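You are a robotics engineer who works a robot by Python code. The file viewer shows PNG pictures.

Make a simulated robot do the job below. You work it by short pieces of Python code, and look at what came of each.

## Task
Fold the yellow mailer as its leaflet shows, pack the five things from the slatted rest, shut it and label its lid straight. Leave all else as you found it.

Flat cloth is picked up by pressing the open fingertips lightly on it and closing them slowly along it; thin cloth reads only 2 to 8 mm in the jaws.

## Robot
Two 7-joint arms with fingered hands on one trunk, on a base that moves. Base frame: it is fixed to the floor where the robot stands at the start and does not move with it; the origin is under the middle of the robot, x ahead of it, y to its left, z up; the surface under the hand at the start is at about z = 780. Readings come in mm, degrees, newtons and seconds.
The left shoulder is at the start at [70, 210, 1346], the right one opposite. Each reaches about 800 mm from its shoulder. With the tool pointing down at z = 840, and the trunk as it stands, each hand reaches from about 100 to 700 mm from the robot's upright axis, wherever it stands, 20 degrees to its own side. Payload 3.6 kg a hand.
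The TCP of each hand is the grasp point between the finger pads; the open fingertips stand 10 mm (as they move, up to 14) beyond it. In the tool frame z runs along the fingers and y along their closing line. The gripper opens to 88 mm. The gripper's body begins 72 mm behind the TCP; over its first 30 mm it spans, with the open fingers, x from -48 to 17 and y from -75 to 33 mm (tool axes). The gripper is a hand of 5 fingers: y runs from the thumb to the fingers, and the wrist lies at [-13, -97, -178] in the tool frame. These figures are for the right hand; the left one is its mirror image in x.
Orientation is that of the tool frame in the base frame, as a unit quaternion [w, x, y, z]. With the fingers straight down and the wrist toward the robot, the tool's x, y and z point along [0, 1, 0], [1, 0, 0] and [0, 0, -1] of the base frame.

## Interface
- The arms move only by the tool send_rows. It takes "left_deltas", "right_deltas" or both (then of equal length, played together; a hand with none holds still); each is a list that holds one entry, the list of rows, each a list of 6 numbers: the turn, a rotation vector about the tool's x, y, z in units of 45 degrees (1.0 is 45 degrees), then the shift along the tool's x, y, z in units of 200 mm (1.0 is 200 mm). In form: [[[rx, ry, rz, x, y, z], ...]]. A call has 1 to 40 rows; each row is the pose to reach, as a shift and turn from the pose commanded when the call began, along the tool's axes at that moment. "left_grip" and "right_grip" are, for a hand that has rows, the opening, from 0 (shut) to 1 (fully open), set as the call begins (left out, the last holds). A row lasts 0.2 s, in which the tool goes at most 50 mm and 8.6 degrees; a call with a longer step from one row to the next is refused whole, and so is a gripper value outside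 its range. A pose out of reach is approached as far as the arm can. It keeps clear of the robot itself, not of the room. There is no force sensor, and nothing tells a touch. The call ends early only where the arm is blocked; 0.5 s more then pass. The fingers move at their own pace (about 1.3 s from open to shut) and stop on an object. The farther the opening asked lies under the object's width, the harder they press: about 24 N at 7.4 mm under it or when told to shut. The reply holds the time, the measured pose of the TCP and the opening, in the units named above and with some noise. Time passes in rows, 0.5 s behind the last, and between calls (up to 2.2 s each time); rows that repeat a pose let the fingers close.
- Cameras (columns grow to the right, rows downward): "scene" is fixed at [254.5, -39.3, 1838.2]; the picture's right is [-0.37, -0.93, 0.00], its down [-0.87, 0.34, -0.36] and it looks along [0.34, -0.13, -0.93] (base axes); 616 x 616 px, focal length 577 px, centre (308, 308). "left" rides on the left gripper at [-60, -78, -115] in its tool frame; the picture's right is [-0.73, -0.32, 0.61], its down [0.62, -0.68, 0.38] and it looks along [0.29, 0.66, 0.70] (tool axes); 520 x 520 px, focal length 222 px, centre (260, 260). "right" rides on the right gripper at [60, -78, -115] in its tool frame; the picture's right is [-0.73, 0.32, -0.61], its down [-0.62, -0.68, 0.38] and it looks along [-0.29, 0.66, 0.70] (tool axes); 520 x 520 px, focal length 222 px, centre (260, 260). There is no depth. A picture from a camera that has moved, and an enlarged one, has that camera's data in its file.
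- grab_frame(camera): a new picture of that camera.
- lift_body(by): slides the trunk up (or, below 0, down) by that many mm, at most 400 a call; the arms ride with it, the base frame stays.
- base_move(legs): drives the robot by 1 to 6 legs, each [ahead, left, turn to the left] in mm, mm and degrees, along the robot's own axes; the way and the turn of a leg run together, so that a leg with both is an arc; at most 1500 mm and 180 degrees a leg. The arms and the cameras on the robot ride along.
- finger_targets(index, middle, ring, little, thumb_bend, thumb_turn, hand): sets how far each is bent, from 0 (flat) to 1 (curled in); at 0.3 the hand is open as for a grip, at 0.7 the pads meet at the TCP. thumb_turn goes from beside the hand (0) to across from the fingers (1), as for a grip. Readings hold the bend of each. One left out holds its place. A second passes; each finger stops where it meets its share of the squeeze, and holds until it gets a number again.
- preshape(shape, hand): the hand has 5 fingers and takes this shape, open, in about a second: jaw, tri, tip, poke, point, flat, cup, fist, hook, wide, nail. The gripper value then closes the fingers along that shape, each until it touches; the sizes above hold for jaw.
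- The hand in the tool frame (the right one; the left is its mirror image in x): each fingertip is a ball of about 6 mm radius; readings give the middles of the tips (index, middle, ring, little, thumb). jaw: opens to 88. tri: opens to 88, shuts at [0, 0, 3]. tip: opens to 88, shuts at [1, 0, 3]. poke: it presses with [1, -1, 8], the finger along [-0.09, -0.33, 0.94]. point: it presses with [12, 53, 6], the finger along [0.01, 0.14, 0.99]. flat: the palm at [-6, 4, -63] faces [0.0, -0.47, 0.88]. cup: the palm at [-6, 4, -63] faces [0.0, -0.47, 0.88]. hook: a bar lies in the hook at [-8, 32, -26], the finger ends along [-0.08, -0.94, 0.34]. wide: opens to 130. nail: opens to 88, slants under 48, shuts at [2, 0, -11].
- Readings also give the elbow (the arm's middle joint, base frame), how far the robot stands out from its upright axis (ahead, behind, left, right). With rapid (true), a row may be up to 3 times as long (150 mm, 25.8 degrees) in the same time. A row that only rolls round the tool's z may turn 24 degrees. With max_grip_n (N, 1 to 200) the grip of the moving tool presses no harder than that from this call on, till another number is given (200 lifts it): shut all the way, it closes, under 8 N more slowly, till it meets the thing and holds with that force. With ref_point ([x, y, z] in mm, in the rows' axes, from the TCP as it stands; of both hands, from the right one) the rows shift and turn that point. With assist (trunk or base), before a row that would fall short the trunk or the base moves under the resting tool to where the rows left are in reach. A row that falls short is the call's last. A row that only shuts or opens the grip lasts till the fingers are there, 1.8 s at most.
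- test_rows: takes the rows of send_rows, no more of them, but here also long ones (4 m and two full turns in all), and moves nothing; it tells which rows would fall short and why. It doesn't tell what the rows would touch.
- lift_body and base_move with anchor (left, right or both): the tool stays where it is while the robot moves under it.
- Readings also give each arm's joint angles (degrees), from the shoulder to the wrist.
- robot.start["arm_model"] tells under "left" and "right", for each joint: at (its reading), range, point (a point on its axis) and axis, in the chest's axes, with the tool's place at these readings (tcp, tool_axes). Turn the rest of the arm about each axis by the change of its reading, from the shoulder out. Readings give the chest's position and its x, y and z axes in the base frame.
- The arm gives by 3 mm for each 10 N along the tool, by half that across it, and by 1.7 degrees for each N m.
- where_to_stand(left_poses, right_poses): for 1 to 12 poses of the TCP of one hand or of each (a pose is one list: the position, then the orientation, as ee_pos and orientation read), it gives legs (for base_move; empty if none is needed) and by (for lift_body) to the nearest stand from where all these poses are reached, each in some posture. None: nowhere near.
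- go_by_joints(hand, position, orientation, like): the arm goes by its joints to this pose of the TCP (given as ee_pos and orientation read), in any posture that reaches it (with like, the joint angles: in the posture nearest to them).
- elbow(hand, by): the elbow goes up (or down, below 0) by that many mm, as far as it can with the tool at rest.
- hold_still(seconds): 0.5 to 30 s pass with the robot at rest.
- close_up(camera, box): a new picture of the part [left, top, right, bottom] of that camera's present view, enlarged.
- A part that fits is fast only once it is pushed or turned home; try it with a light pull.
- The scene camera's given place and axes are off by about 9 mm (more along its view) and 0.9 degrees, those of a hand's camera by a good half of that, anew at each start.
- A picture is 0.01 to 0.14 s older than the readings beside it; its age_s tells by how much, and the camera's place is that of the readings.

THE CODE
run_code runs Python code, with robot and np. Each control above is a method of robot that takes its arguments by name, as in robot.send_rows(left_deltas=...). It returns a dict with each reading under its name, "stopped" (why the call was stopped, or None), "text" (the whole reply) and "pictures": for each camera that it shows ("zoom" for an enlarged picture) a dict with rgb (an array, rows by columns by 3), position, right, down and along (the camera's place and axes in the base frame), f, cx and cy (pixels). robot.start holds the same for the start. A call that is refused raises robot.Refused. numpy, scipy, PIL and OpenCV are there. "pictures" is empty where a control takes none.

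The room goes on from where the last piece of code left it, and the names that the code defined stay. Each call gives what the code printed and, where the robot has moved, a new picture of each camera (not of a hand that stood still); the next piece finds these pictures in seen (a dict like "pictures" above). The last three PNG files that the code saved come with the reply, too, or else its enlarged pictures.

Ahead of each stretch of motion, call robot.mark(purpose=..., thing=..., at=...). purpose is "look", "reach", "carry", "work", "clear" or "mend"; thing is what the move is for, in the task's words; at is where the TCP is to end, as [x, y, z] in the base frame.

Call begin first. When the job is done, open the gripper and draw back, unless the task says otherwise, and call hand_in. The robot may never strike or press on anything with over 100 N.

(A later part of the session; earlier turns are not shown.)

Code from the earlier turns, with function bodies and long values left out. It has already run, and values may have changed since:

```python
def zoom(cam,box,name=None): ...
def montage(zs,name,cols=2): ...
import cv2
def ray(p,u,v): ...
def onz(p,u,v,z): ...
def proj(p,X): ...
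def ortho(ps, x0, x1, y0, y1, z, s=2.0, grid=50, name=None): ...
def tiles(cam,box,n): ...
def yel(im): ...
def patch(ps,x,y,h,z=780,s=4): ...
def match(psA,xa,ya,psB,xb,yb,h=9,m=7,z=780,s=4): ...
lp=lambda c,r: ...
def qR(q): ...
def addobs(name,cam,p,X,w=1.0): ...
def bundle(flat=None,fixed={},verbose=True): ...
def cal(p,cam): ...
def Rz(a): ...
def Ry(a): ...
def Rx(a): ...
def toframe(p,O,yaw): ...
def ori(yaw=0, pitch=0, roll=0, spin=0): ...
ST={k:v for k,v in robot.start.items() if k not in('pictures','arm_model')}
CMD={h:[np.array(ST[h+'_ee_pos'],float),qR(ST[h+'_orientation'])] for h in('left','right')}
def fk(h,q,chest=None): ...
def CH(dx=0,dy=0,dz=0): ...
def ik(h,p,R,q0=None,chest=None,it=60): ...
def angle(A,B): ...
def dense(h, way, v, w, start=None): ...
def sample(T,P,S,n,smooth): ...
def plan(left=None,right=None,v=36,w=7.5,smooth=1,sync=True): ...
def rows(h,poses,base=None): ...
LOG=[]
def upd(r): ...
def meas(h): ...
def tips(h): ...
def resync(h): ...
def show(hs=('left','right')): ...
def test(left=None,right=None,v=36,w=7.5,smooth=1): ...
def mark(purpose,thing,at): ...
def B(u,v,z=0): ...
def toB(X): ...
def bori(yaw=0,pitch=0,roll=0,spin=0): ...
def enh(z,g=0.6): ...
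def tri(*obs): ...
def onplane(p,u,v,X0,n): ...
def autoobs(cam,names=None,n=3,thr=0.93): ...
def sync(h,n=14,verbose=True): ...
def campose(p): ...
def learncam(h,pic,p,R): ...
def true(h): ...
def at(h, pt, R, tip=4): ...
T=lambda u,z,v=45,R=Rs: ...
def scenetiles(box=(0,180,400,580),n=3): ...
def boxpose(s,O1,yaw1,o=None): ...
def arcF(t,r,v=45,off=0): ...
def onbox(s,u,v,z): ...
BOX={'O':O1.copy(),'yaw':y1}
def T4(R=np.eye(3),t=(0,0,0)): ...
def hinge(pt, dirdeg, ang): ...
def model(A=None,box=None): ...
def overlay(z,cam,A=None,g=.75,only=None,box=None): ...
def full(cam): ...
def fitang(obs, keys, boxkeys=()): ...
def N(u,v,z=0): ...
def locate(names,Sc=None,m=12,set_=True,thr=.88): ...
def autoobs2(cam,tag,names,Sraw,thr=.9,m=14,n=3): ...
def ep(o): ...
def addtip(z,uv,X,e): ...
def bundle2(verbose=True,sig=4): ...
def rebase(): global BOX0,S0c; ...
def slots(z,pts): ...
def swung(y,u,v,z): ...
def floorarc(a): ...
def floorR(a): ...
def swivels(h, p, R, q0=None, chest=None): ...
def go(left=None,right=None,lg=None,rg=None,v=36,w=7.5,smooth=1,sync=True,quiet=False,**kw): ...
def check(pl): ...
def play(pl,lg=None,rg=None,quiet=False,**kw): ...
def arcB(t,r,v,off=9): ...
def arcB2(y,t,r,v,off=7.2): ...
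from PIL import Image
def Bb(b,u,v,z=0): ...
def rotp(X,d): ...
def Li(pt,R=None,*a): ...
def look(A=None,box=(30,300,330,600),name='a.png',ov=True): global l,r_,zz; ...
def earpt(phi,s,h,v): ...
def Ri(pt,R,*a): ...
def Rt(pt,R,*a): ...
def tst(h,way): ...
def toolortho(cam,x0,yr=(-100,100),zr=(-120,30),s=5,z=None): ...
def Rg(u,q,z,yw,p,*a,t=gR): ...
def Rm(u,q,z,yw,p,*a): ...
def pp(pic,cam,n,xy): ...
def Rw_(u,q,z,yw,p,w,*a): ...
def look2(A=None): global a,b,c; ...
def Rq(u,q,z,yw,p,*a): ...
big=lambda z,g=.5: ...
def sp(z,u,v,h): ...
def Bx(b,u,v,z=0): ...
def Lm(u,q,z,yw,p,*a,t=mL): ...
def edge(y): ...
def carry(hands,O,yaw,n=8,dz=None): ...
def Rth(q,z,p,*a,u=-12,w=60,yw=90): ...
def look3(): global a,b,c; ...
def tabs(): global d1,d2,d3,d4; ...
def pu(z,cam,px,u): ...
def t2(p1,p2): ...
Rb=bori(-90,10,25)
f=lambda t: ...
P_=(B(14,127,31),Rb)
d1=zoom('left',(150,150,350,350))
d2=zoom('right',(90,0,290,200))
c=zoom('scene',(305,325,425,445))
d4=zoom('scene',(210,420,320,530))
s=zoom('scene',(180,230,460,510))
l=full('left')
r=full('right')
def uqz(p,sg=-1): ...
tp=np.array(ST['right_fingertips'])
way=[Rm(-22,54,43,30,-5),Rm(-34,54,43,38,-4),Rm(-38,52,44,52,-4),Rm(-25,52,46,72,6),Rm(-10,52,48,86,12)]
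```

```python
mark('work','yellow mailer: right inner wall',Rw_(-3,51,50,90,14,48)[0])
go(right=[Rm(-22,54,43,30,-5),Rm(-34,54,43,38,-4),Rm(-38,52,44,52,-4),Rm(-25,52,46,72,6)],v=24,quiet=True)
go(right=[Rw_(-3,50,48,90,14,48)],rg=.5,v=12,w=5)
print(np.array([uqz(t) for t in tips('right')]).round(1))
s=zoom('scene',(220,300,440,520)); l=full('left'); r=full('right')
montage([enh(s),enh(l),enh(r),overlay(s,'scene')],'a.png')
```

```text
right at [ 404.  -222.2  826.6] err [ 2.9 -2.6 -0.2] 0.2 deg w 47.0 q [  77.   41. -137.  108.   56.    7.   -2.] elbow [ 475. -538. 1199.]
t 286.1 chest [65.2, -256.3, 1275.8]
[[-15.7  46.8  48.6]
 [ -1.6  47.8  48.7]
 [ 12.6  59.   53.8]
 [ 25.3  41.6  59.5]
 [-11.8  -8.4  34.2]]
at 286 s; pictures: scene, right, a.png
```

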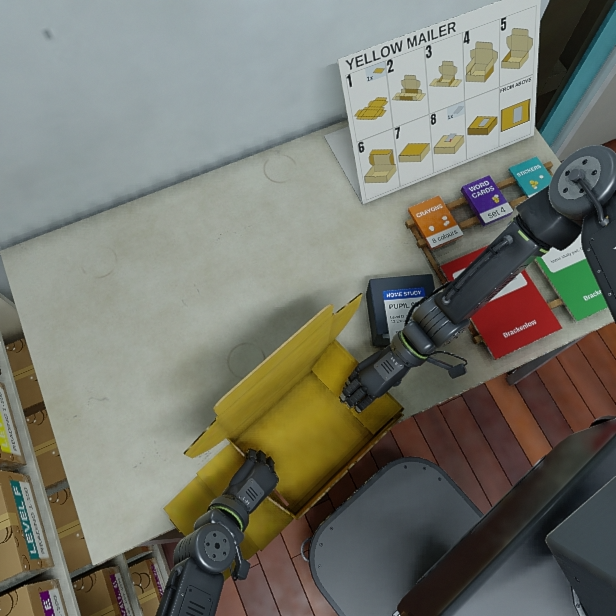

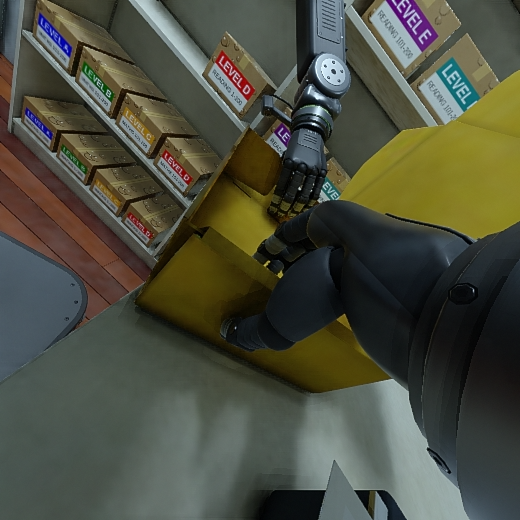

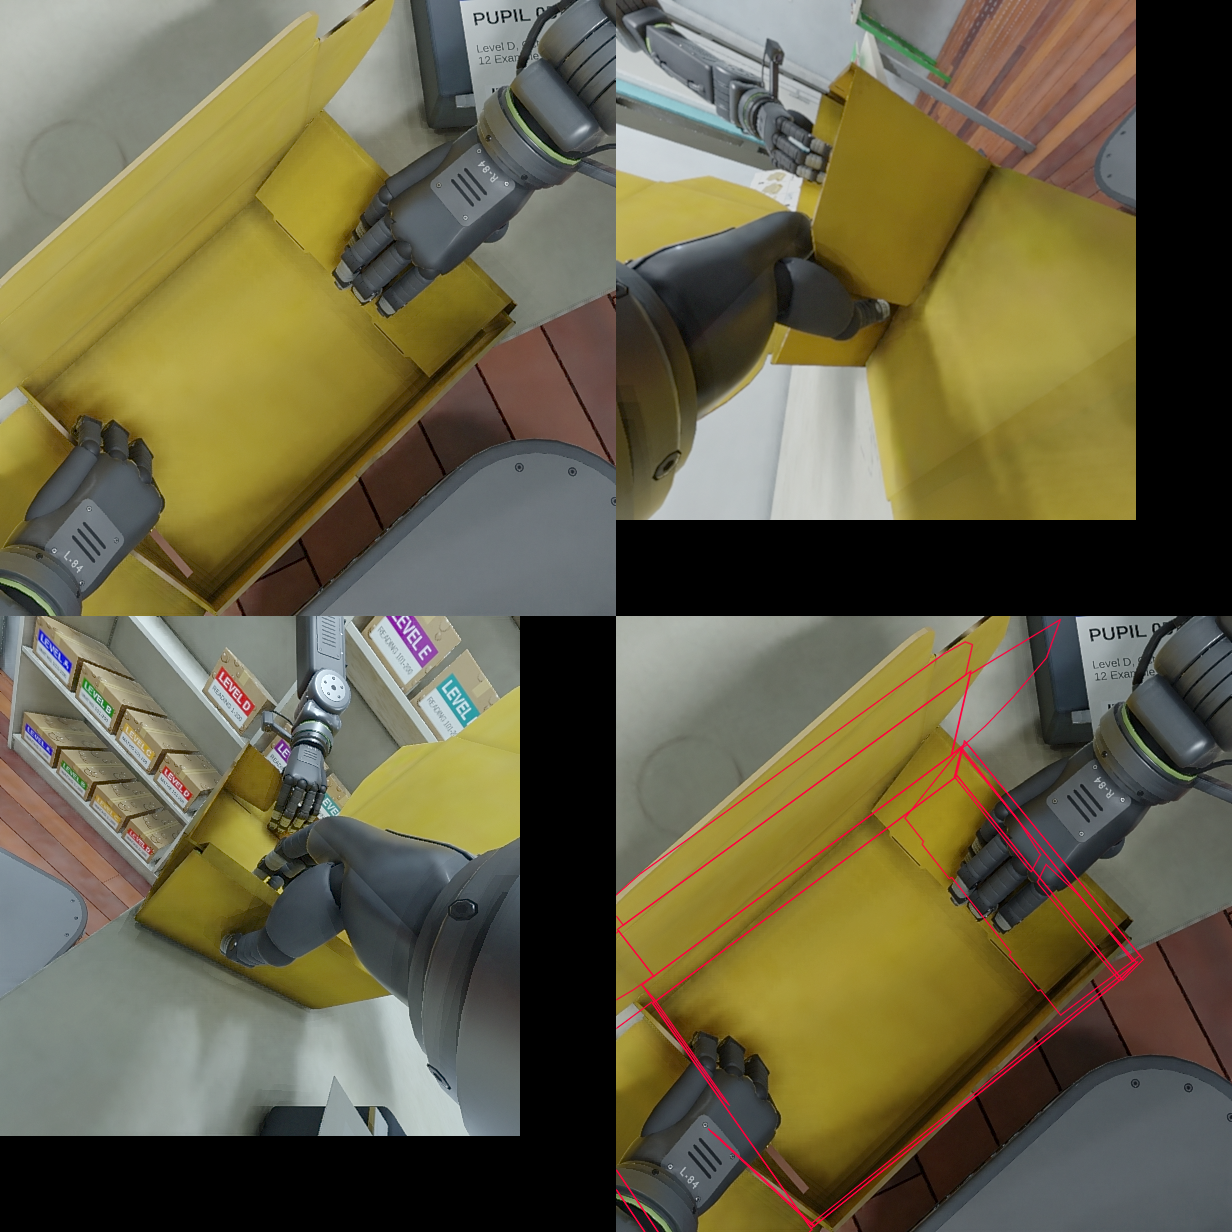

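```python
a=zoom('scene',(300,325,420,445)); b=zoom('scene',(215,420,335,540)); c=zoom('right',(110,190,330,410)); d=zoom('left',(120,20,420,320))
montage([big(a,.6),big(b,.6),big(c,.5),big(d,.5)],'a.png')
print([z['rgb'].shape for z in (a,b,c,d)])
```

```text
[(616, 616, 3), (616, 616, 3), (520, 520, 3), (520, 520, 3)]
at 286 s; pictures: a.png
```

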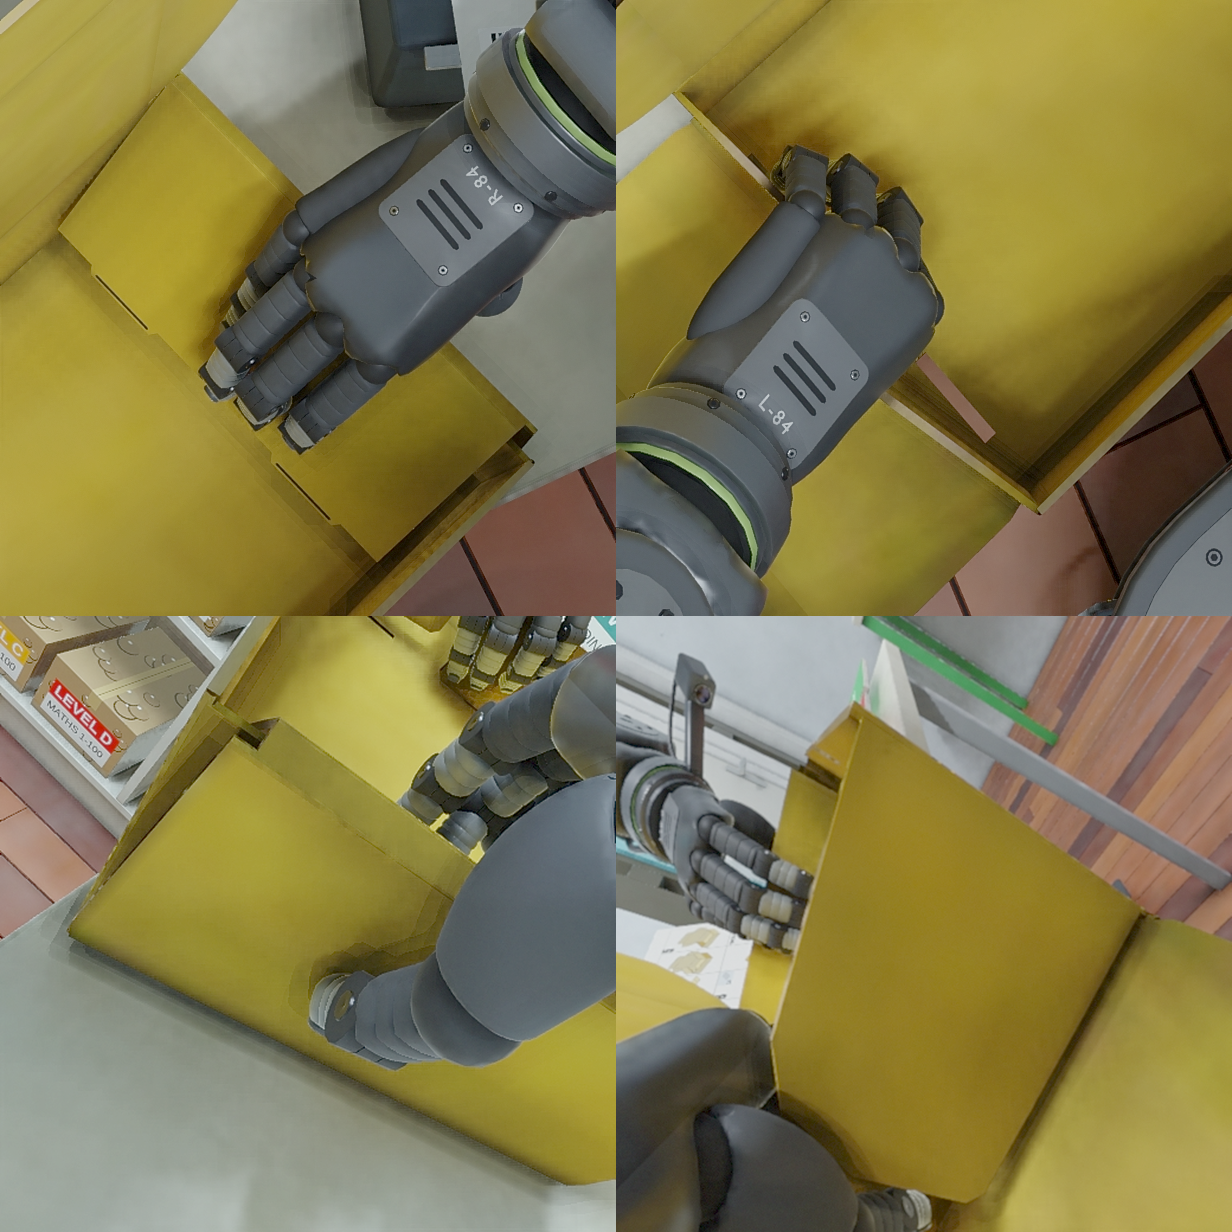

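```python
k=520/616
obs=[(a,'scene',(537,431),'sideR',(75.5,-86)),(a,'scene',(181,73),'sideR',(75.5,86)),(a,'scene',(378,561),'inR',(72.5,-79.5)),(a,'scene',(59,231),'inR',(72.5,79.5)),
(a,'scene',(533,461),'front',(75.5,122)),(b,'scene',(424,514),'front',(75.5,-122)),(b,'scene',(58,94),'back',(75,122)),
(c,'right',(70*k,319*k),'sideR',(0,-86)),(c,'right',(565*k,569*k),'sideR',(0,86)),(c,'right',(237*k,121*k),'sideR',(75.5,-86))]
BOX0=dict(BOX)
fitang(obs,['sideR','inR','front','back'],['x','y','yaw','roll'])
print(np.array([uqz(t) for t in tips('right')]).round(1))
print(np.array([uqz(t,1) for t in tips('left')]).round(1))
montage([overlay(a,'scene'),overlay(b,'scene'),overlay(c,'right'),overlay(d,'left')],'a.png')
```

```text
{'sideR': 85.8, 'inR': 135.3, 'front': 85.1, 'back': 91.3} {'O': array([ 392.7, -111.4,  782.4]), 'yaw': np.float64(20.533824062376077), 'tilt': 0, 'roll': np.float64(-0.08882733201360003)} res [0.8 2.2 1.5 0.5 0.4 0.3 0.1 1.  1.3 1.5]
[[-30.7  47.3  48.6]
 [-16.6  46.9  48.7]
 [ -1.4  56.6  53.8]
 [  9.5  38.   59.5]
 [-32.4  -8.1  34.2]]
[[ 8.8 12.1 14.3]
 [21.9 12.2 19.1]
 [34.7 11.4 28.6]
 [41.7 12.3 44.9]
 [16.4  2.1 17.5]]
at 286 s; pictures: a.png
```

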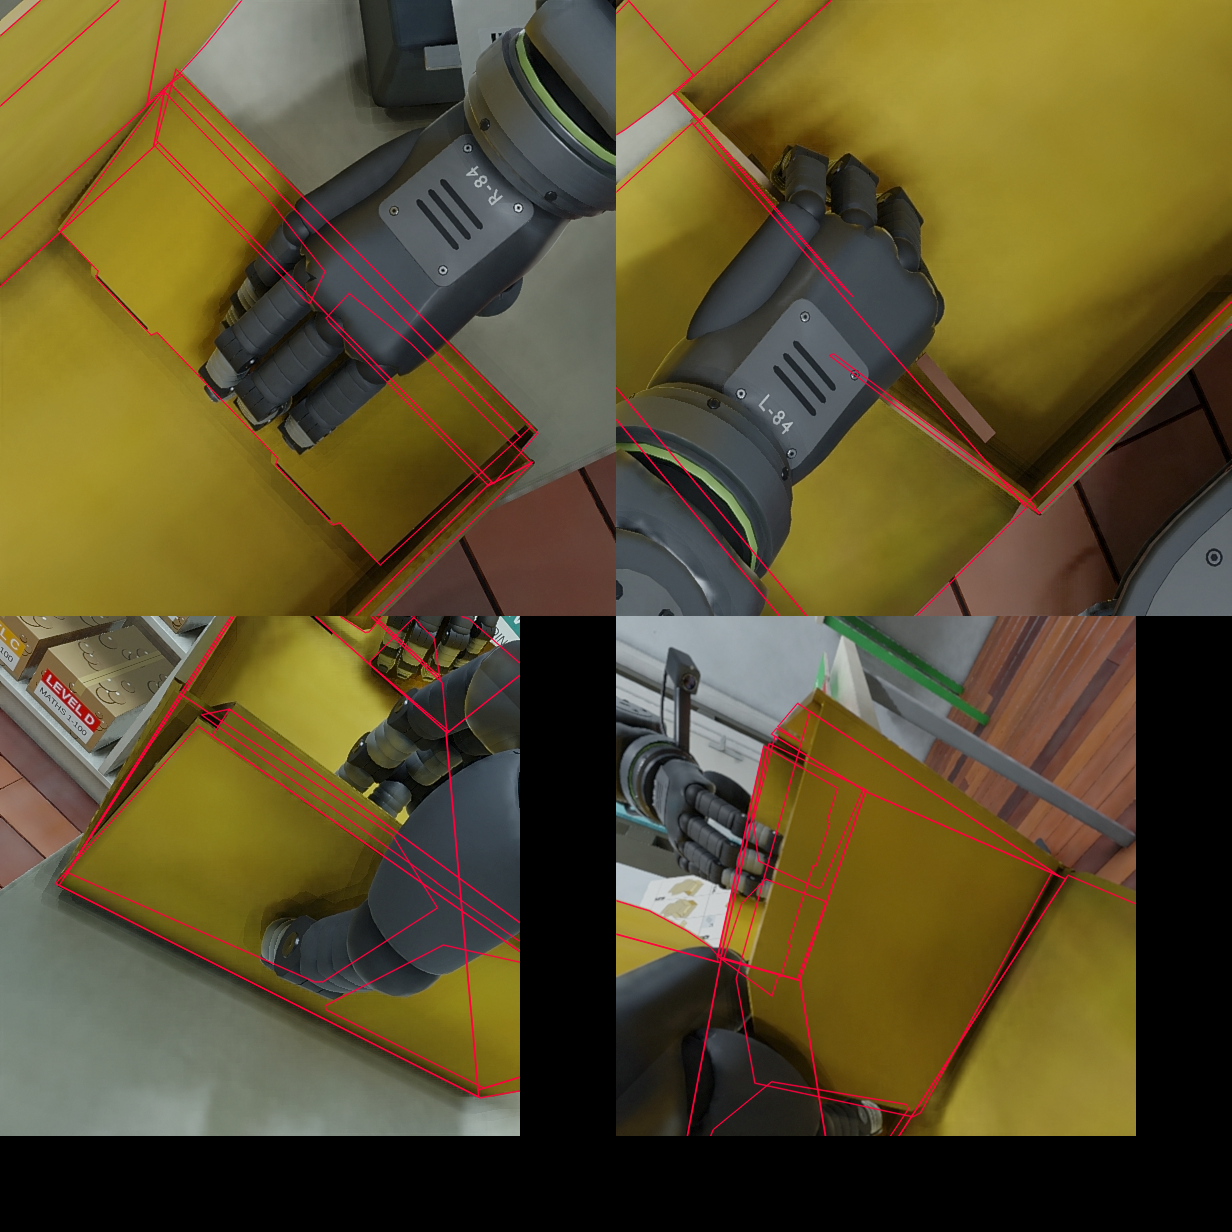

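```python
BOX['roll']=0
mark('work','yellow mailer: roll right inner wall in',Rq(-22,4,22,90,9)[0])
go(right=[Rth(-9,21,12,u=-26,w=26)],rg=.27,v=4,w=1.5)
print(np.array([uqz(t) for t in tips('right')]).round(1), uqz(meas('right')[0]).round(1))
a=zoom('scene',(300,325,420,445)); c=zoom('right',(90,170,350,430)); d=zoom('left',(120,20,320,220))
montage([big(a,.6),overlay(a,'scene'),big(c,.5),big(d,.5)],'a.png')
```

```text
right at [ 411.  -234.1  813.1] err [ 2.2 -5.6  3.8] 0.2 deg w 20.0 q [  82.   34. -146.  102.   47.   14.    8.] elbow [ 490. -504. 1215.]
t 288.5 chest [64.8, -256.7, 1276.0]
[[-30.6  18.2  31.8]
 [-16.2  19.1  32.1]
 [ -2.8  22.6  35.4]
 [  9.6  22.4  45.9]
 [-29.   -1.8  29.5]] [-25.9   3.2  30.7]
at 289 s; pictures: scene, right, a.png
```

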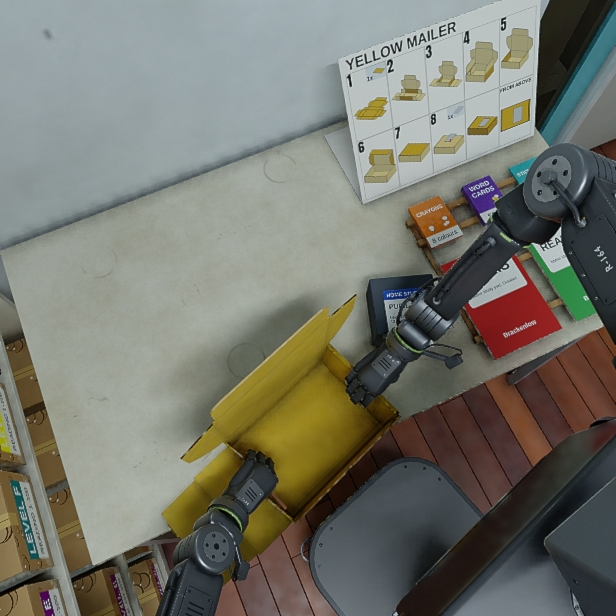

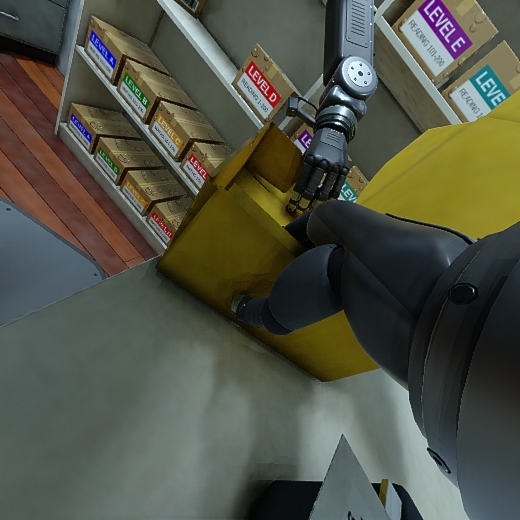

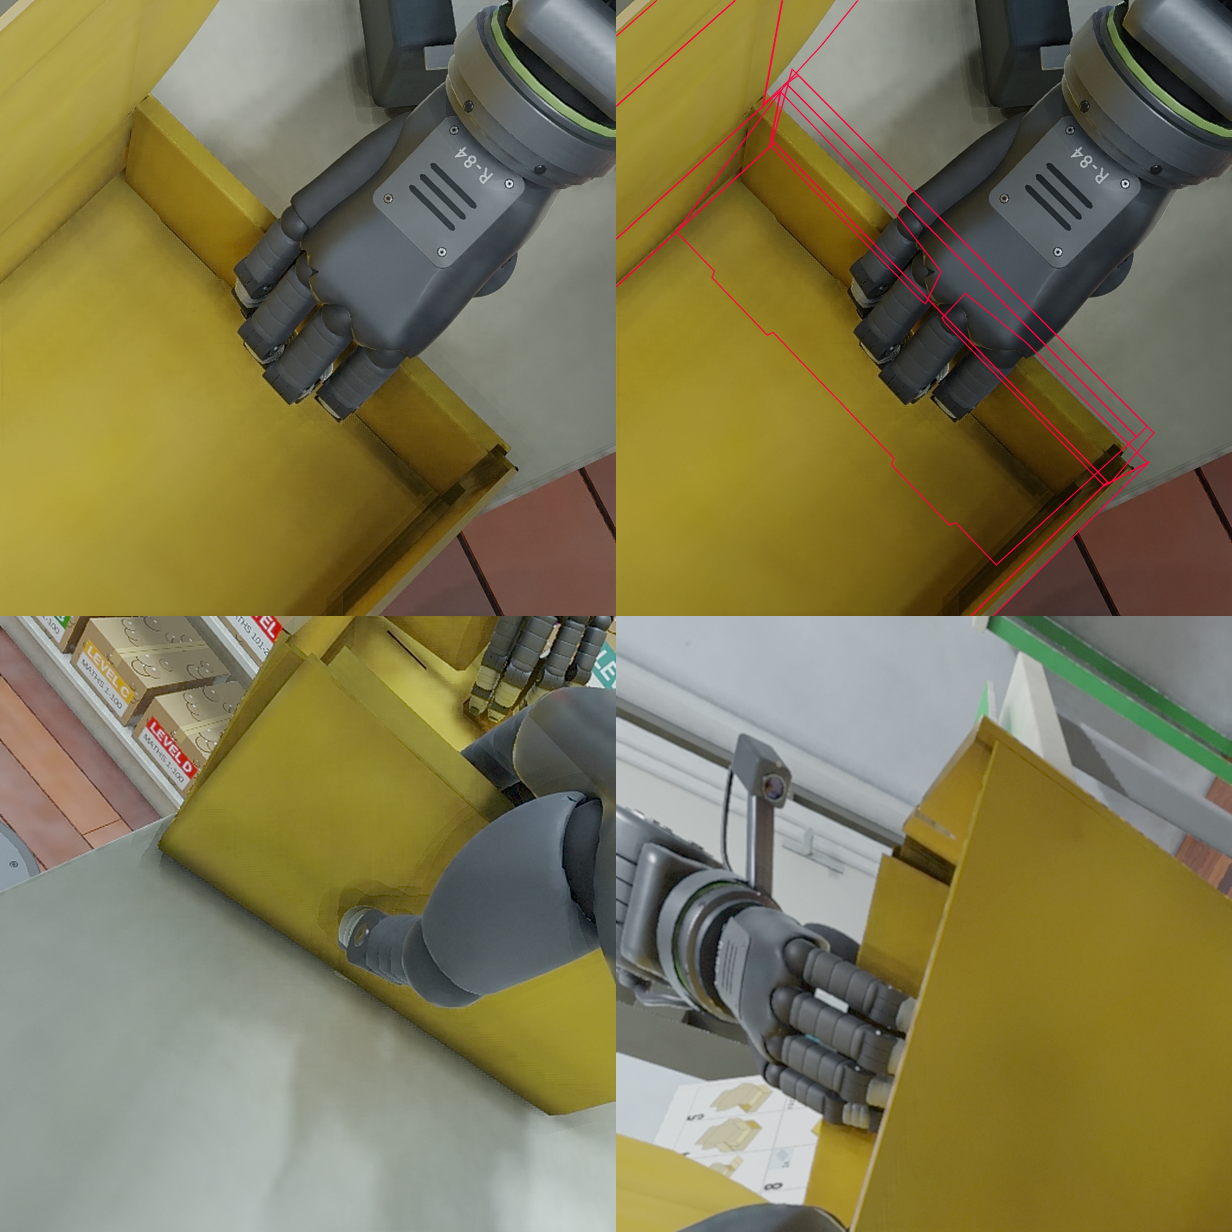

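```python
b=zoom('scene',(215,420,335,540))
a1=zoom('scene',(365,395,410,440)); a2=zoom('scene',(312,335,357,380))
montage([big(a1,.45),big(a2,.45),big(b,.6),big(c,.5)],'a.png')
```

```text
at 289 s; pictures: a.png
```

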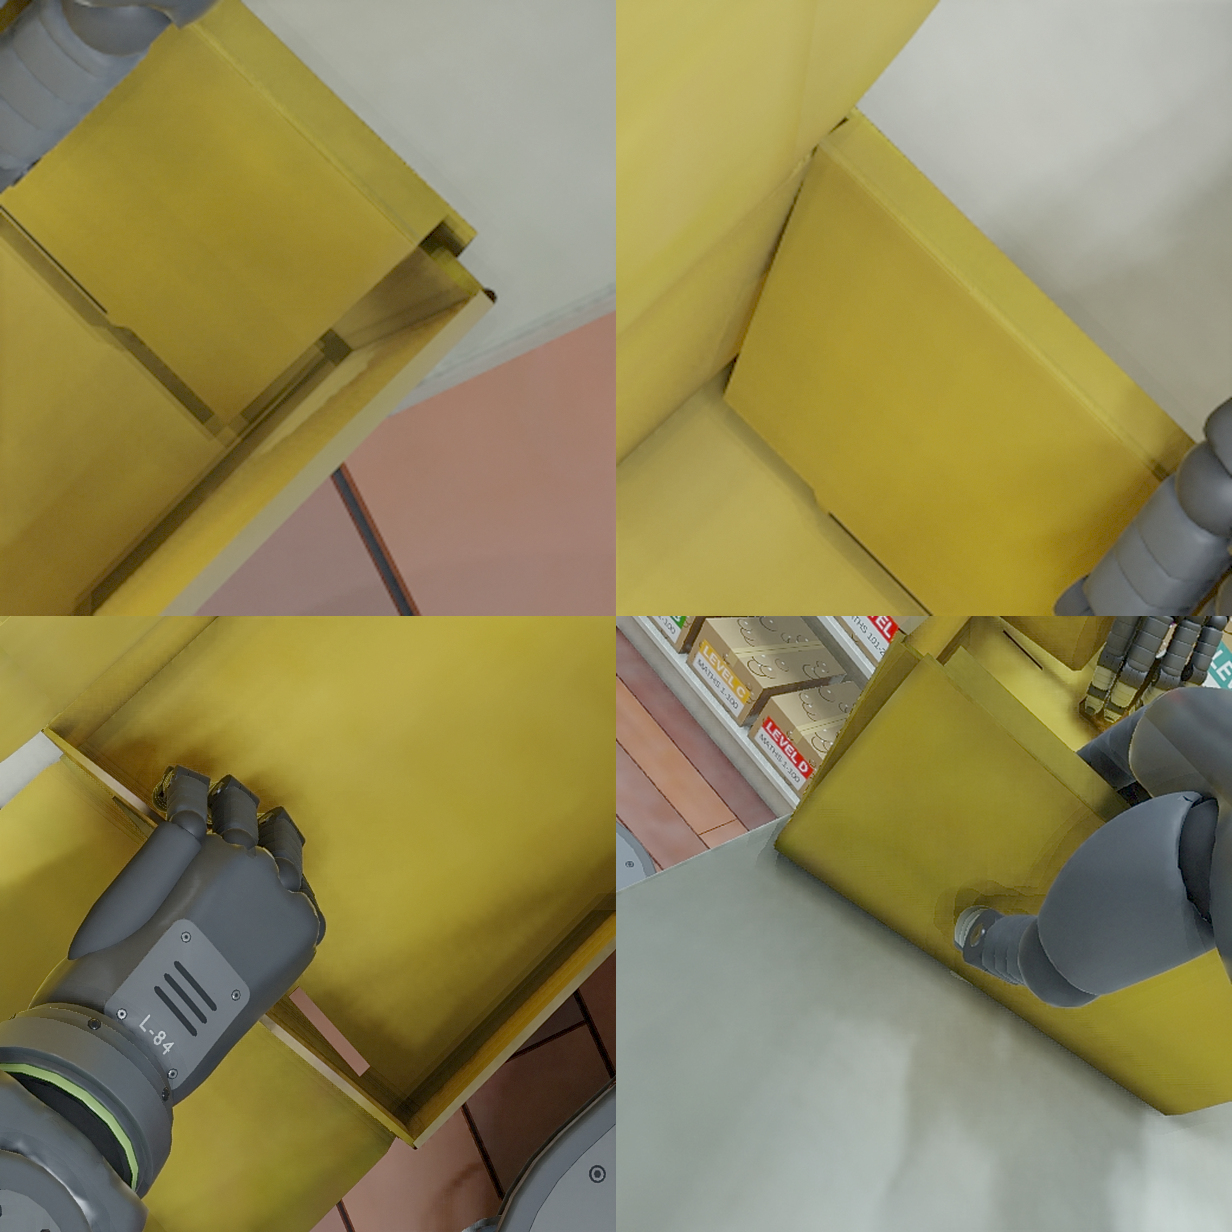

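```python
obs=[(a1,'scene',(476,233),'sideR',(75.5,-86,-2.7)),(a2,'scene',(241,108),'sideR',(75.5,86,-2.7)),(a1,'scene',(222,424),'inR',(72.5,-79.5,-2.7)),(a2,'scene',(109,397),'inR',(72.5,79.5,-2.7)),
(a1,'scene',(496,298),'front',(75.5,122,-2.7)),(b,'scene',(415,531),'front',(75.5,-122,-2.7)),(b,'scene',(42,114),'back',(75,122)),
(c,'right',(160*k,231*k),'sideR',(0,-86,-2.7)),(c,'right',(552*k,498*k),'sideR',(0,86,-2.7)),(c,'right',(309*k,39*k),'sideR',(75.5,-86,-2.7))]
fitang(obs,['sideR','inR','front','back'],['x','y','yaw'])
print(np.array([uqz(t) for t in tips('right')]).round(1),uqz(meas('right')[0]).round(1),uqz(CMD['right'][0]).round(1))
print(np.array([uqz(t,1) for t in tips('left')]).round(1), uqz(meas('left')[0],1).round(1),uqz(CMD['left'][0],1).round(1))
montage([overlay(a1,'scene'),overlay(a2,'scene'),overlay(b,'scene'),overlay(c,'right')],'a.png')
```

```text
{'sideR': 89.8, 'inR': 169.5, 'front': 87.2, 'back': 90.5} {'O': array([ 389.3, -104. ,  782.4]), 'yaw': np.float64(21.378117587729545), 'tilt': 0, 'roll': 0} res [1.4 1.5 2.4 1.9 1.4 1.5 1.2 1.6 3.2 2.3]
[[-31.7  10.5  31.8]
 [-17.3  11.2  32.1]
 [ -3.7  14.5  35.4]
 [  8.6  14.1  45.9]
 [-30.4  -9.5  29.5]] [-27.2  -4.5  30.7] [-27.2   1.5  26.9]
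[[10.5 22.5 14. ]
 [23.7 20.5 18.9]
 [37.1 18.6 29.4]
 [43.5 20.8 44.7]
 [17.3 12.1 17. ]] [16.2 15.4 18.4] [16.1 12.8  9. ]
at 289 s; pictures: a.png
```

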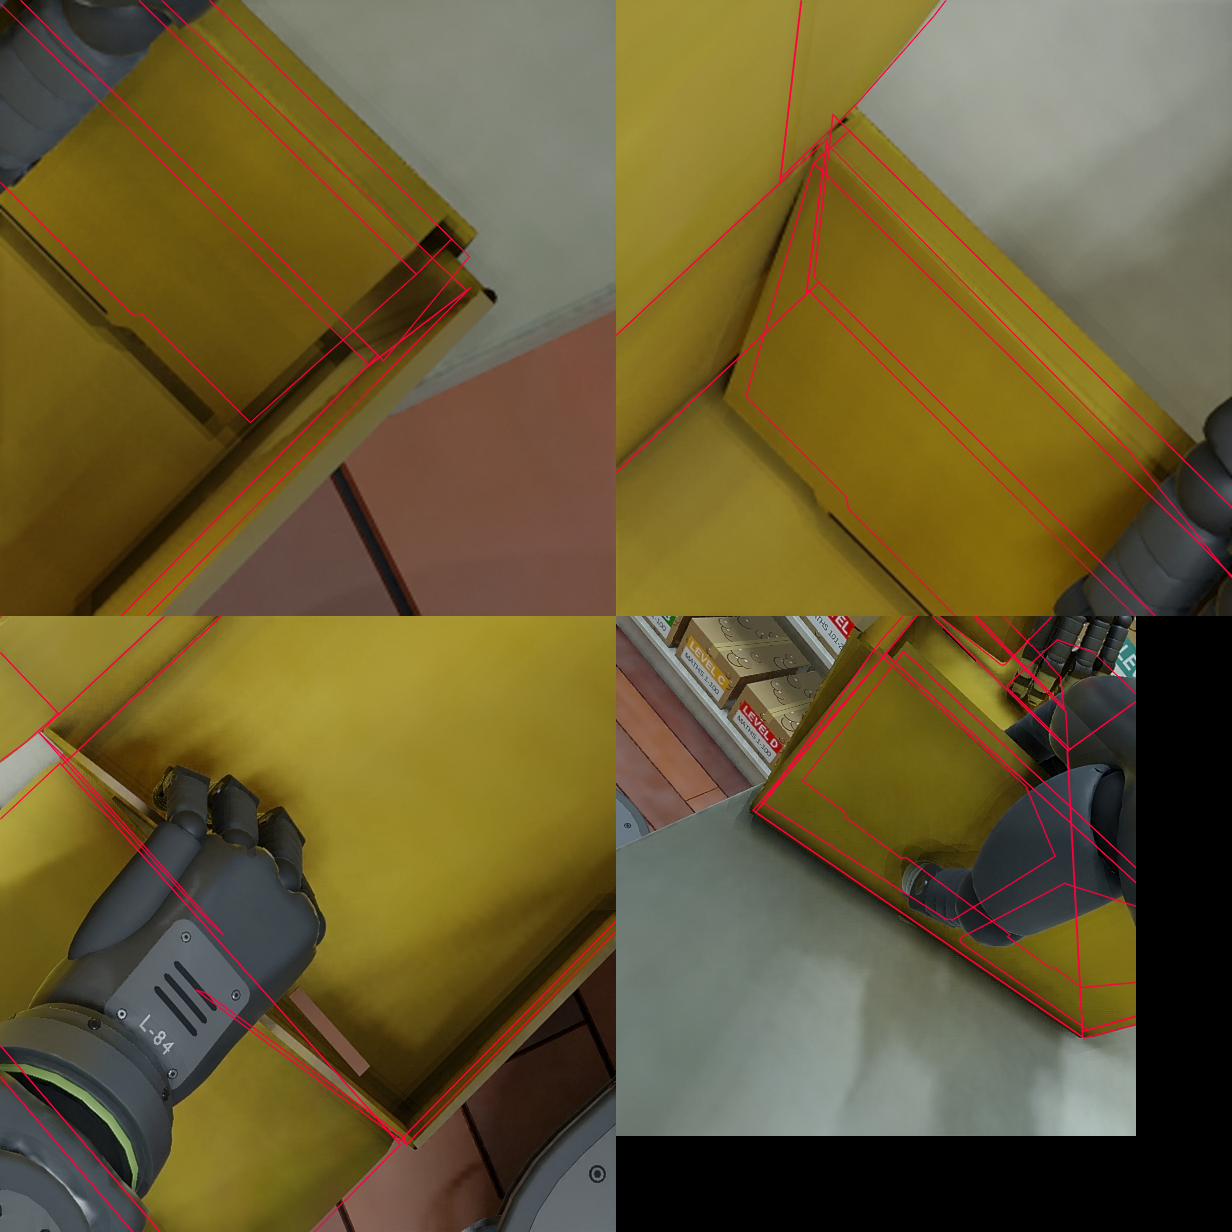

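```python
def dots(z,cam,P,g=.5,r=6):
    p=cal(z,cam); im=enh(z,g).copy()
    for X in P:
        uv=proj(p,np.array([X]))[0]; dd=(X-p['position'])@p['along']
        cv2.circle(im,(int(uv[0]),int(uv[1])),max(2,int(p['f']*r/dd)),(0,255,255),1,cv2.LINE_AA)
    return np.array(Image.fromarray(im).resize((616,616),Image.LANCZOS))
T=tips('right')
e1=zoom('scene',(335,365,395,425)); e2=zoom('right',(200,220,340,360)); e3=zoom('left',(150,90,250,190))
montage([dots(e1,'scene',T),dots(e2,'right',T),dots(e3,'left',T)],'a.png')
```

```text
at 289 s; pictures: a.png
```

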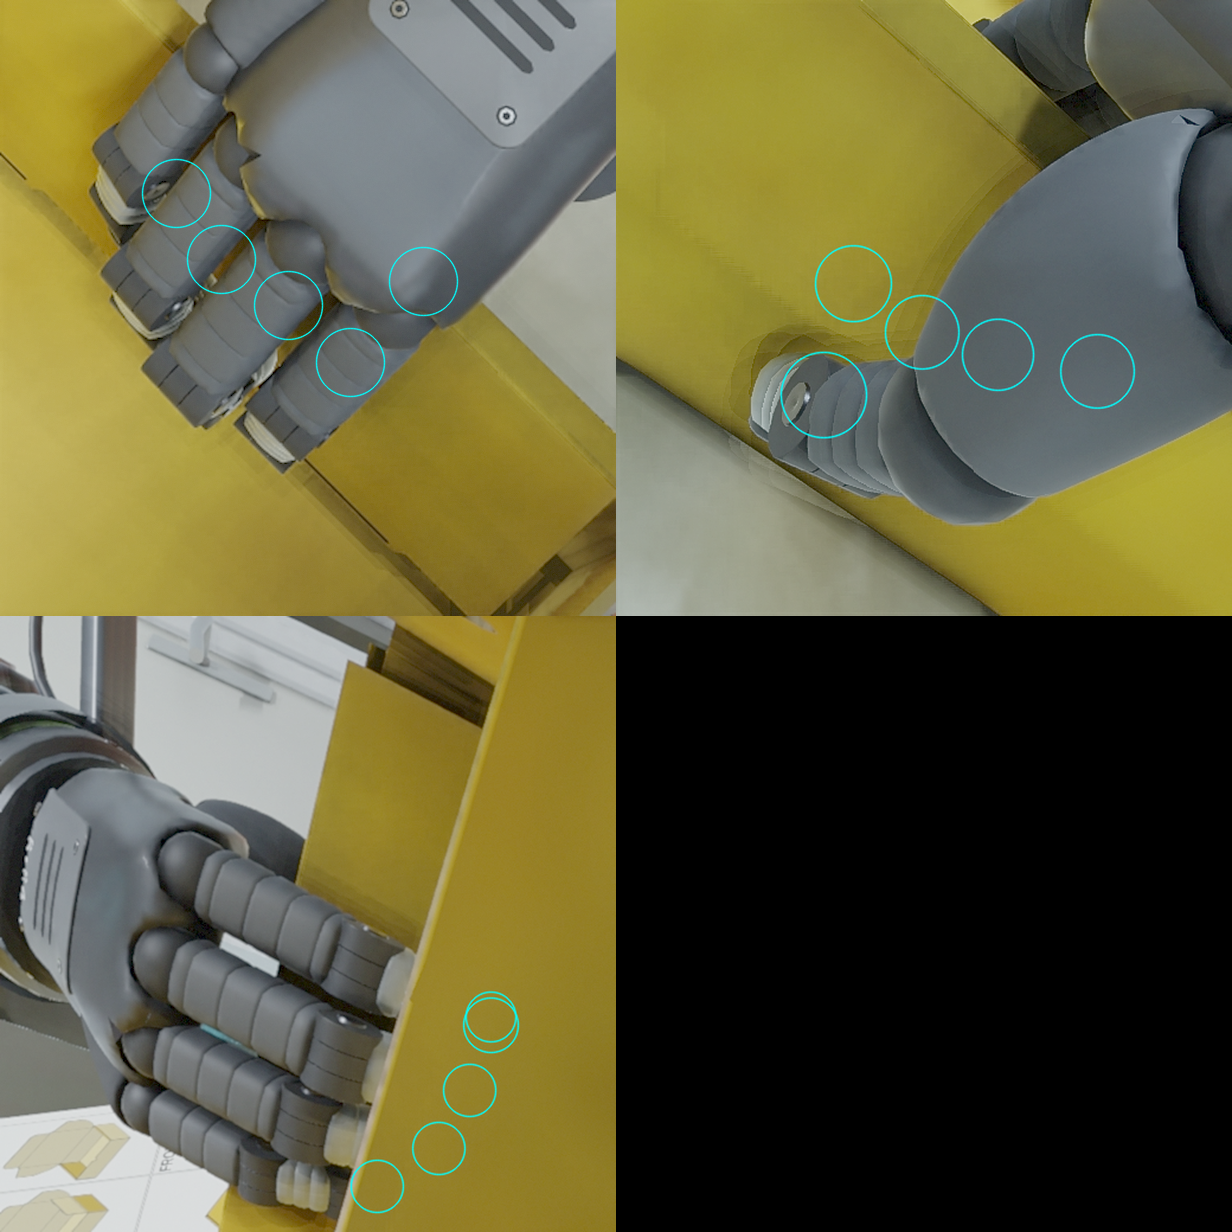

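```python
for L in LOG[-42:]:
    if 'right_fingertips' in L:
        t=np.array(L['right_fingertips']); print(L['time'],'w',L['right_width'],'bend',L['right_bend'],'y',t[:,1],'thumb',t[4],'z',round(L['right_ee_pos'][2]-782.4,1))
```

```text
166.6 w 58.9 bend [0.44, 0.44, 0.43, 0.43, 0.43, 1.0] y [ 34.4  34.6  36.8  36.7 -37.5] thumb [ -0.9 -37.5   1.9] z 10.0
170.2 w 58.0 bend [0.43, 0.43, 0.43, 0.43, 0.44, 0.99] y [ 35.7  36.7  36.8  36.7 -35.3] thumb [ -0.2 -35.3   2.6] z 9.9
175.1 w 61.1 bend [0.43, 0.43, 0.43, 0.43, 0.41, 0.99] y [ 35.7  36.7  36.8  36.7 -36. ] thumb [  0.  -36.    3.2] z 10.2
179.4 w 60.9 bend [0.43, 0.43, 0.43, 0.43, 0.42, 0.99] y [ 35.7  36.7  36.8  36.7 -37.6] thumb [ -0.1 -37.6   3.7] z 10.1
182.2 w 58.4 bend [0.45, 0.44, 0.43, 0.43, 0.42, 1.0] y [ 34.8  34.3  36.8  36.7 -37.5] thumb [ -0.7 -37.5   2.2] z 11.3
183.9 w 58.9 bend [0.45, 0.44, 0.43, 0.43, 0.42, 1.0] y [ 34.8  34.3  36.8  36.7 -36.4] thumb [ -1.  -36.4   3.3] z 11.3
184.9 w 58.9 bend [0.45, 0.44, 0.43, 0.43, 0.42, 1.0] y [ 34.8  34.6  36.8  36.7 -36.4] thumb [ -1.  -36.4   3.3] z 11.3
186.4 w 58.9 bend [0.45, 0.44, 0.43, 0.43, 0.42, 1.0] y [ 34.8  35.2  36.8  36.7 -36.4] thumb [ -1.  -36.4   3.3] z 11.3
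190.3 w 86.1 bend [0.3, 0.3, 0.3, 0.33, 0.32, 0.97] y [ 48.9  49.4  50.1  44.7 -49.3] thumb [  0.  -49.3   0.9] z 42.4
195.3 w 87.1 bend [0.31, 0.3, 0.3, 0.33, 0.29, 0.97] y [ 49.1  49.4  50.1  45.9 -50.4] thumb [ -0.7 -50.4   0.4] z 45.4
198.2 w 82.2 bend [0.31, 0.3, 0.3, 0.32, 0.34, 0.98] y [ 49.1  49.4  50.1  47.6 -49. ] thumb [ -0.5 -49.    0.3] z 52.3
202.2 w 87.2 bend [0.31, 0.3, 0.3, 0.31, 0.3, 0.97] y [ 48.6  49.4  50.1  46.8 -49.9] thumb [ -0.2 -49.9   0.8] z -61.7
205.9 w 87.0 bend [0.31, 0.31, 0.3, 0.31, 0.3, 0.97] y [ 48.6  49.1  50.1  46.8 -49.9] thumb [ -0.2 -49.9   0.8] z 97.4
207.6 w 57.1 bend [0.45, 0.44, 0.44, 0.46, 0.44, 0.99] y [ 32.8  34.9  35.2  32.7 -34.7] thumb [ -0.2 -34.7   3.1] z 83.8
208.9 w 57.5 bend [0.43, 0.44, 0.44, 0.46, 0.44, 0.99] y [ 35.3  35.   35.2  34.  -34.7] thumb [ -0.2 -34.7   3.1] z 81.3
211.5 w 56.7 bend [0.45, 0.44, 0.44, 0.45, 0.44, 0.99] y [ 34.   33.8  35.2  35.5 -34.7] thumb [ -0.2 -34.7   3.1] z 84.0
213.4 w 55.3 bend [0.45, 0.47, 0.44, 0.45, 0.44, 0.99] y [ 34.   31.9  35.2  35.5 -34.7] thumb [ -0.2 -34.7   3.1] z 82.7
218.6 w 85.1 bend [0.32, 0.3, 0.3, 0.32, 0.31, 0.96] y [ 49.2  50.1  49.2  47.5 -50.6] thumb [  0.3 -50.6   1.4] z 80.8
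220.4 w 81.4 bend [0.3, 0.3, 0.29, 0.32, 0.35, 0.97] y [ 49.2  50.1  51.8  47.5 -49.9] thumb [  0.4 -49.9   0.6] z 58.0
222.9 w 81.9 bend [0.3, 0.3, 0.31, 0.32, 0.36, 0.97] y [ 49.2  50.1  50.3  47.5 -49.9] thumb [  0.4 -49.9   0.6] z 45.7
224.5 w 59.9 bend [0.41, 0.39, 0.32, 0.45, 0.45, 0.99] y [ 37.   40.   48.2  36.3 -29.6] thumb [  1.1 -29.6   3.6] z 46.7
226.4 w 37.9 bend [0.52, 0.5, 0.37, 0.45, 0.58, 1.0] y [ 26.8  28.2  42.2  34.6 -15.1] thumb [  1.  -15.1   0. ] z 27.7
228.8 w 18.5 bend [0.62, 0.62, 0.6, 0.48, 0.63, 1.0] y [15.1 16.3 17.1 32.4 -6.8] thumb [ 1.5 -6.8 -0.3] z 27.6
230.7 w 17.5 bend [0.64, 0.63, 0.62, 0.52, 0.65, 1.0] y [12.8 14.8 14.9 27.8 -9.5] thumb [ 1.  -9.5  0.6] z 27.7
232.3 w 24.7 bend [0.6, 0.57, 0.6, 0.6, 0.6, 1.0] y [ 17.   19.1  17.2  18.1 -14.3] thumb [  0.3 -14.3   1.9] z 20.1
234.9 w 11.0 bend [0.69, 0.68, 0.67, 0.66, 0.66, 1.0] y [ 9.4 10.1 10.8 13.1 -5.7] thumb [ 0.  -5.7  0.6] z 18.7
236.1 w 11.1 bend [0.7, 0.69, 0.67, 0.66, 0.66, 1.0] y [ 7.9  9.3 10.3 11.9 -5.7] thumb [ 0.  -5.7  0.6] z 16.3
239.1 w 10.8 bend [0.69, 0.68, 0.67, 0.66, 0.66, 1.0] y [ 8.9  9.9 11.6 13.4 -5.7] thumb [ 0.  -5.7  0.6] z 18.0
241.9 w 56.3 bend [0.44, 0.44, 0.43, 0.43, 0.44, 1.0] y [ 34.8  35.3  35.9  38.5 -35.6] thumb [  0.2 -35.6   2.4] z 10.1
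246.4 w 59.5 bend [0.43, 0.43, 0.43, 0.43, 0.43, 0.99] y [ 35.6  36.7  35.9  38.5 -39. ] thumb [  0.6 -39.    2. ] z 57.8
248.1 w 42.9 bend [0.52, 0.49, 0.52, 0.51, 0.51, 1.0] y [ 25.5  28.6  26.3  28.  -27.9] thumb [  0.6 -27.9   3.2] z 45.0
250.9 w 24.7 bend [0.6, 0.6, 0.6, 0.62, 0.6, 1.0] y [ 18.1  17.6  18.   15.6 -10.7] thumb [  2.4 -10.7  -0.7] z 34.9
255.2 w 79.9 bend [0.31, 0.3, 0.3, 0.31, 0.37, 0.97] y [ 47.4  50.8  50.1  47.1 -50.3] thumb [  0.8 -50.3   1. ] z 50.2
262.3 w 81.5 bend [0.31, 0.3, 0.3, 0.31, 0.34, 0.97] y [ 47.4  50.8  50.1  47.1 -52.1] thumb [ -0.2 -52.1   1.3] z 49.5
267.0 w 82.3 bend [0.31, 0.3, 0.3, 0.31, 0.33, 0.97] y [ 47.4  50.8  50.1  47.1 -52.1] thumb [ -0.2 -52.1   1.3] z 49.3
268.7 w 87.0 bend [0.31, 0.3, 0.3, 0.31, 0.28, 0.97] y [ 47.4  50.8  49.5  47.1 -52.1] thumb [ -0.2 -52.1   1.3] z 49.2
271.6 w 81.0 bend [0.31, 0.3, 0.3, 0.31, 0.36, 0.97] y [ 47.4  50.8  49.7  47.1 -50.2] thumb [  0.2 -50.2   0.6] z 49.1
275.6 w 81.0 bend [0.31, 0.3, 0.3, 0.31, 0.36, 0.97] y [ 47.4  50.8  49.7  47.1 -50.2] thumb [  0.2 -50.2   0.6] z 49.1
277.4 w 81.0 bend [0.31, 0.3, 0.3, 0.31, 0.36, 0.97] y [ 47.4  50.8  51.7  47.1 -50.2] thumb [  0.2 -50.2   0.6] z 50.6
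284.2 w 81.0 bend [0.31, 0.3, 0.3, 0.31, 0.36, 0.97] y [ 47.4  50.8  50.   47.1 -50.2] thumb [  0.2 -50.2   0.6] z 44.2
286.1 w 47.0 bend [0.48, 0.48, 0.37, 0.5, 0.51, 0.99] y [ 30.3  31.3  43.4  27.9 -26.8] thumb [  1.6 -26.8   3.7] z 44.2
288.5 w 20.0 bend [0.63, 0.62, 0.58, 0.57, 0.62, 1.0] y [14.9 15.8 19.9 21.9 -5.1] thumb [ 3.1 -5.1  0.1] z 30.7
at 289 s; pictures: none, as the robot has not moved
```

```python
sync('right')
def st():
    for h,sg in(('right',-1),('left',1)):
        print(h,'uqz',uqz(meas(h)[0],sg).round(1),'cmd',uqz(CMD[h][0],sg).round(1),'w',ST[h+'_width'],'tips y',np.array(ST[h+'_fingertips'])[:,1],'ang %.1f'%angle(meas(h)[1],CMD[h][1]))
mark('work','yellow mailer: press right inner wall out against the ears',Rq(-26,-1,20,90,9)[0])
go(right=[Rq(-26,-3,20,90,9)],rg=.31,v=4,w=1.5,quiet=True); st()
```

```text
sync right 14 shift [ 0.   1.  -0.7] 0.02 deg rms 3.05
right uqz [-27.   -3.2  21.5] cmd [-26.  -3.  20.] w 26.2 tips y [ 20.4  21.   21.1  21.9 -13.8] ang 0.3
left uqz [16.3 12.9 18.2] cmd [16.1 12.8  9. ] w 0.0 tips y [ 5.6  4.3  2.9  7.  -3.6] ang 0.7
at 291 s; pictures: scene, right
```

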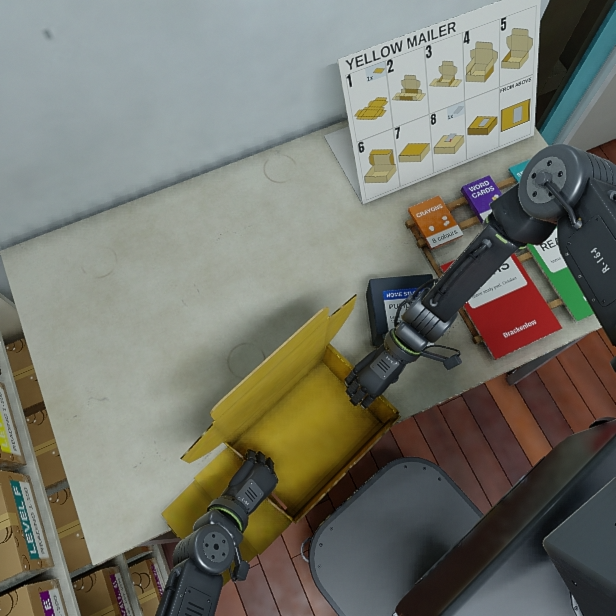

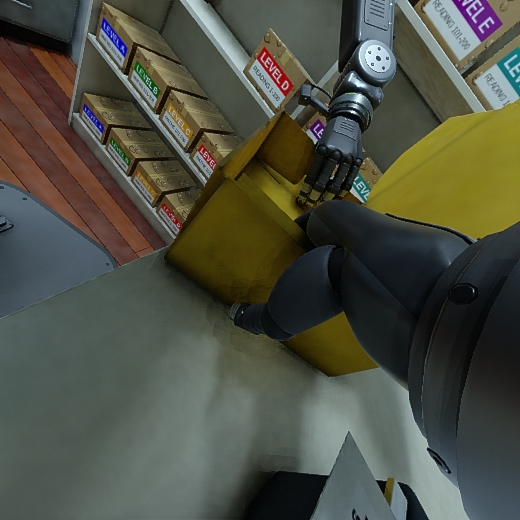

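```python
go(right=[Rq(-26,-2,20.5,90,9,.5),Rq(-26,-1,21,90,9,.2)],rg=0,quiet=True); st()
a1=zoom('scene',(365,395,410,440)); a2=zoom('scene',(312,335,357,380)); c=zoom('right',(140,130,340,330)); d=zoom('left',(160,30,280,150))
montage([big(a1,.45),big(a2,.45),big(c,.5),big(d,.5)],'a.png')
```

```text
right uqz [-26.7  -3.9  21.2] cmd [-26.  -1.  21.] w 14.4 tips y [12.9 13.6 14.1 17.5 -5. ] ang 1.0
left uqz [17.7 14.3 17.1] cmd [16.1 12.8  9. ] w 0.0 tips y [ 6.5  4.3  2.9  7.  -3.6] ang 0.7
at 294 s; pictures: scene, right, a.png
```

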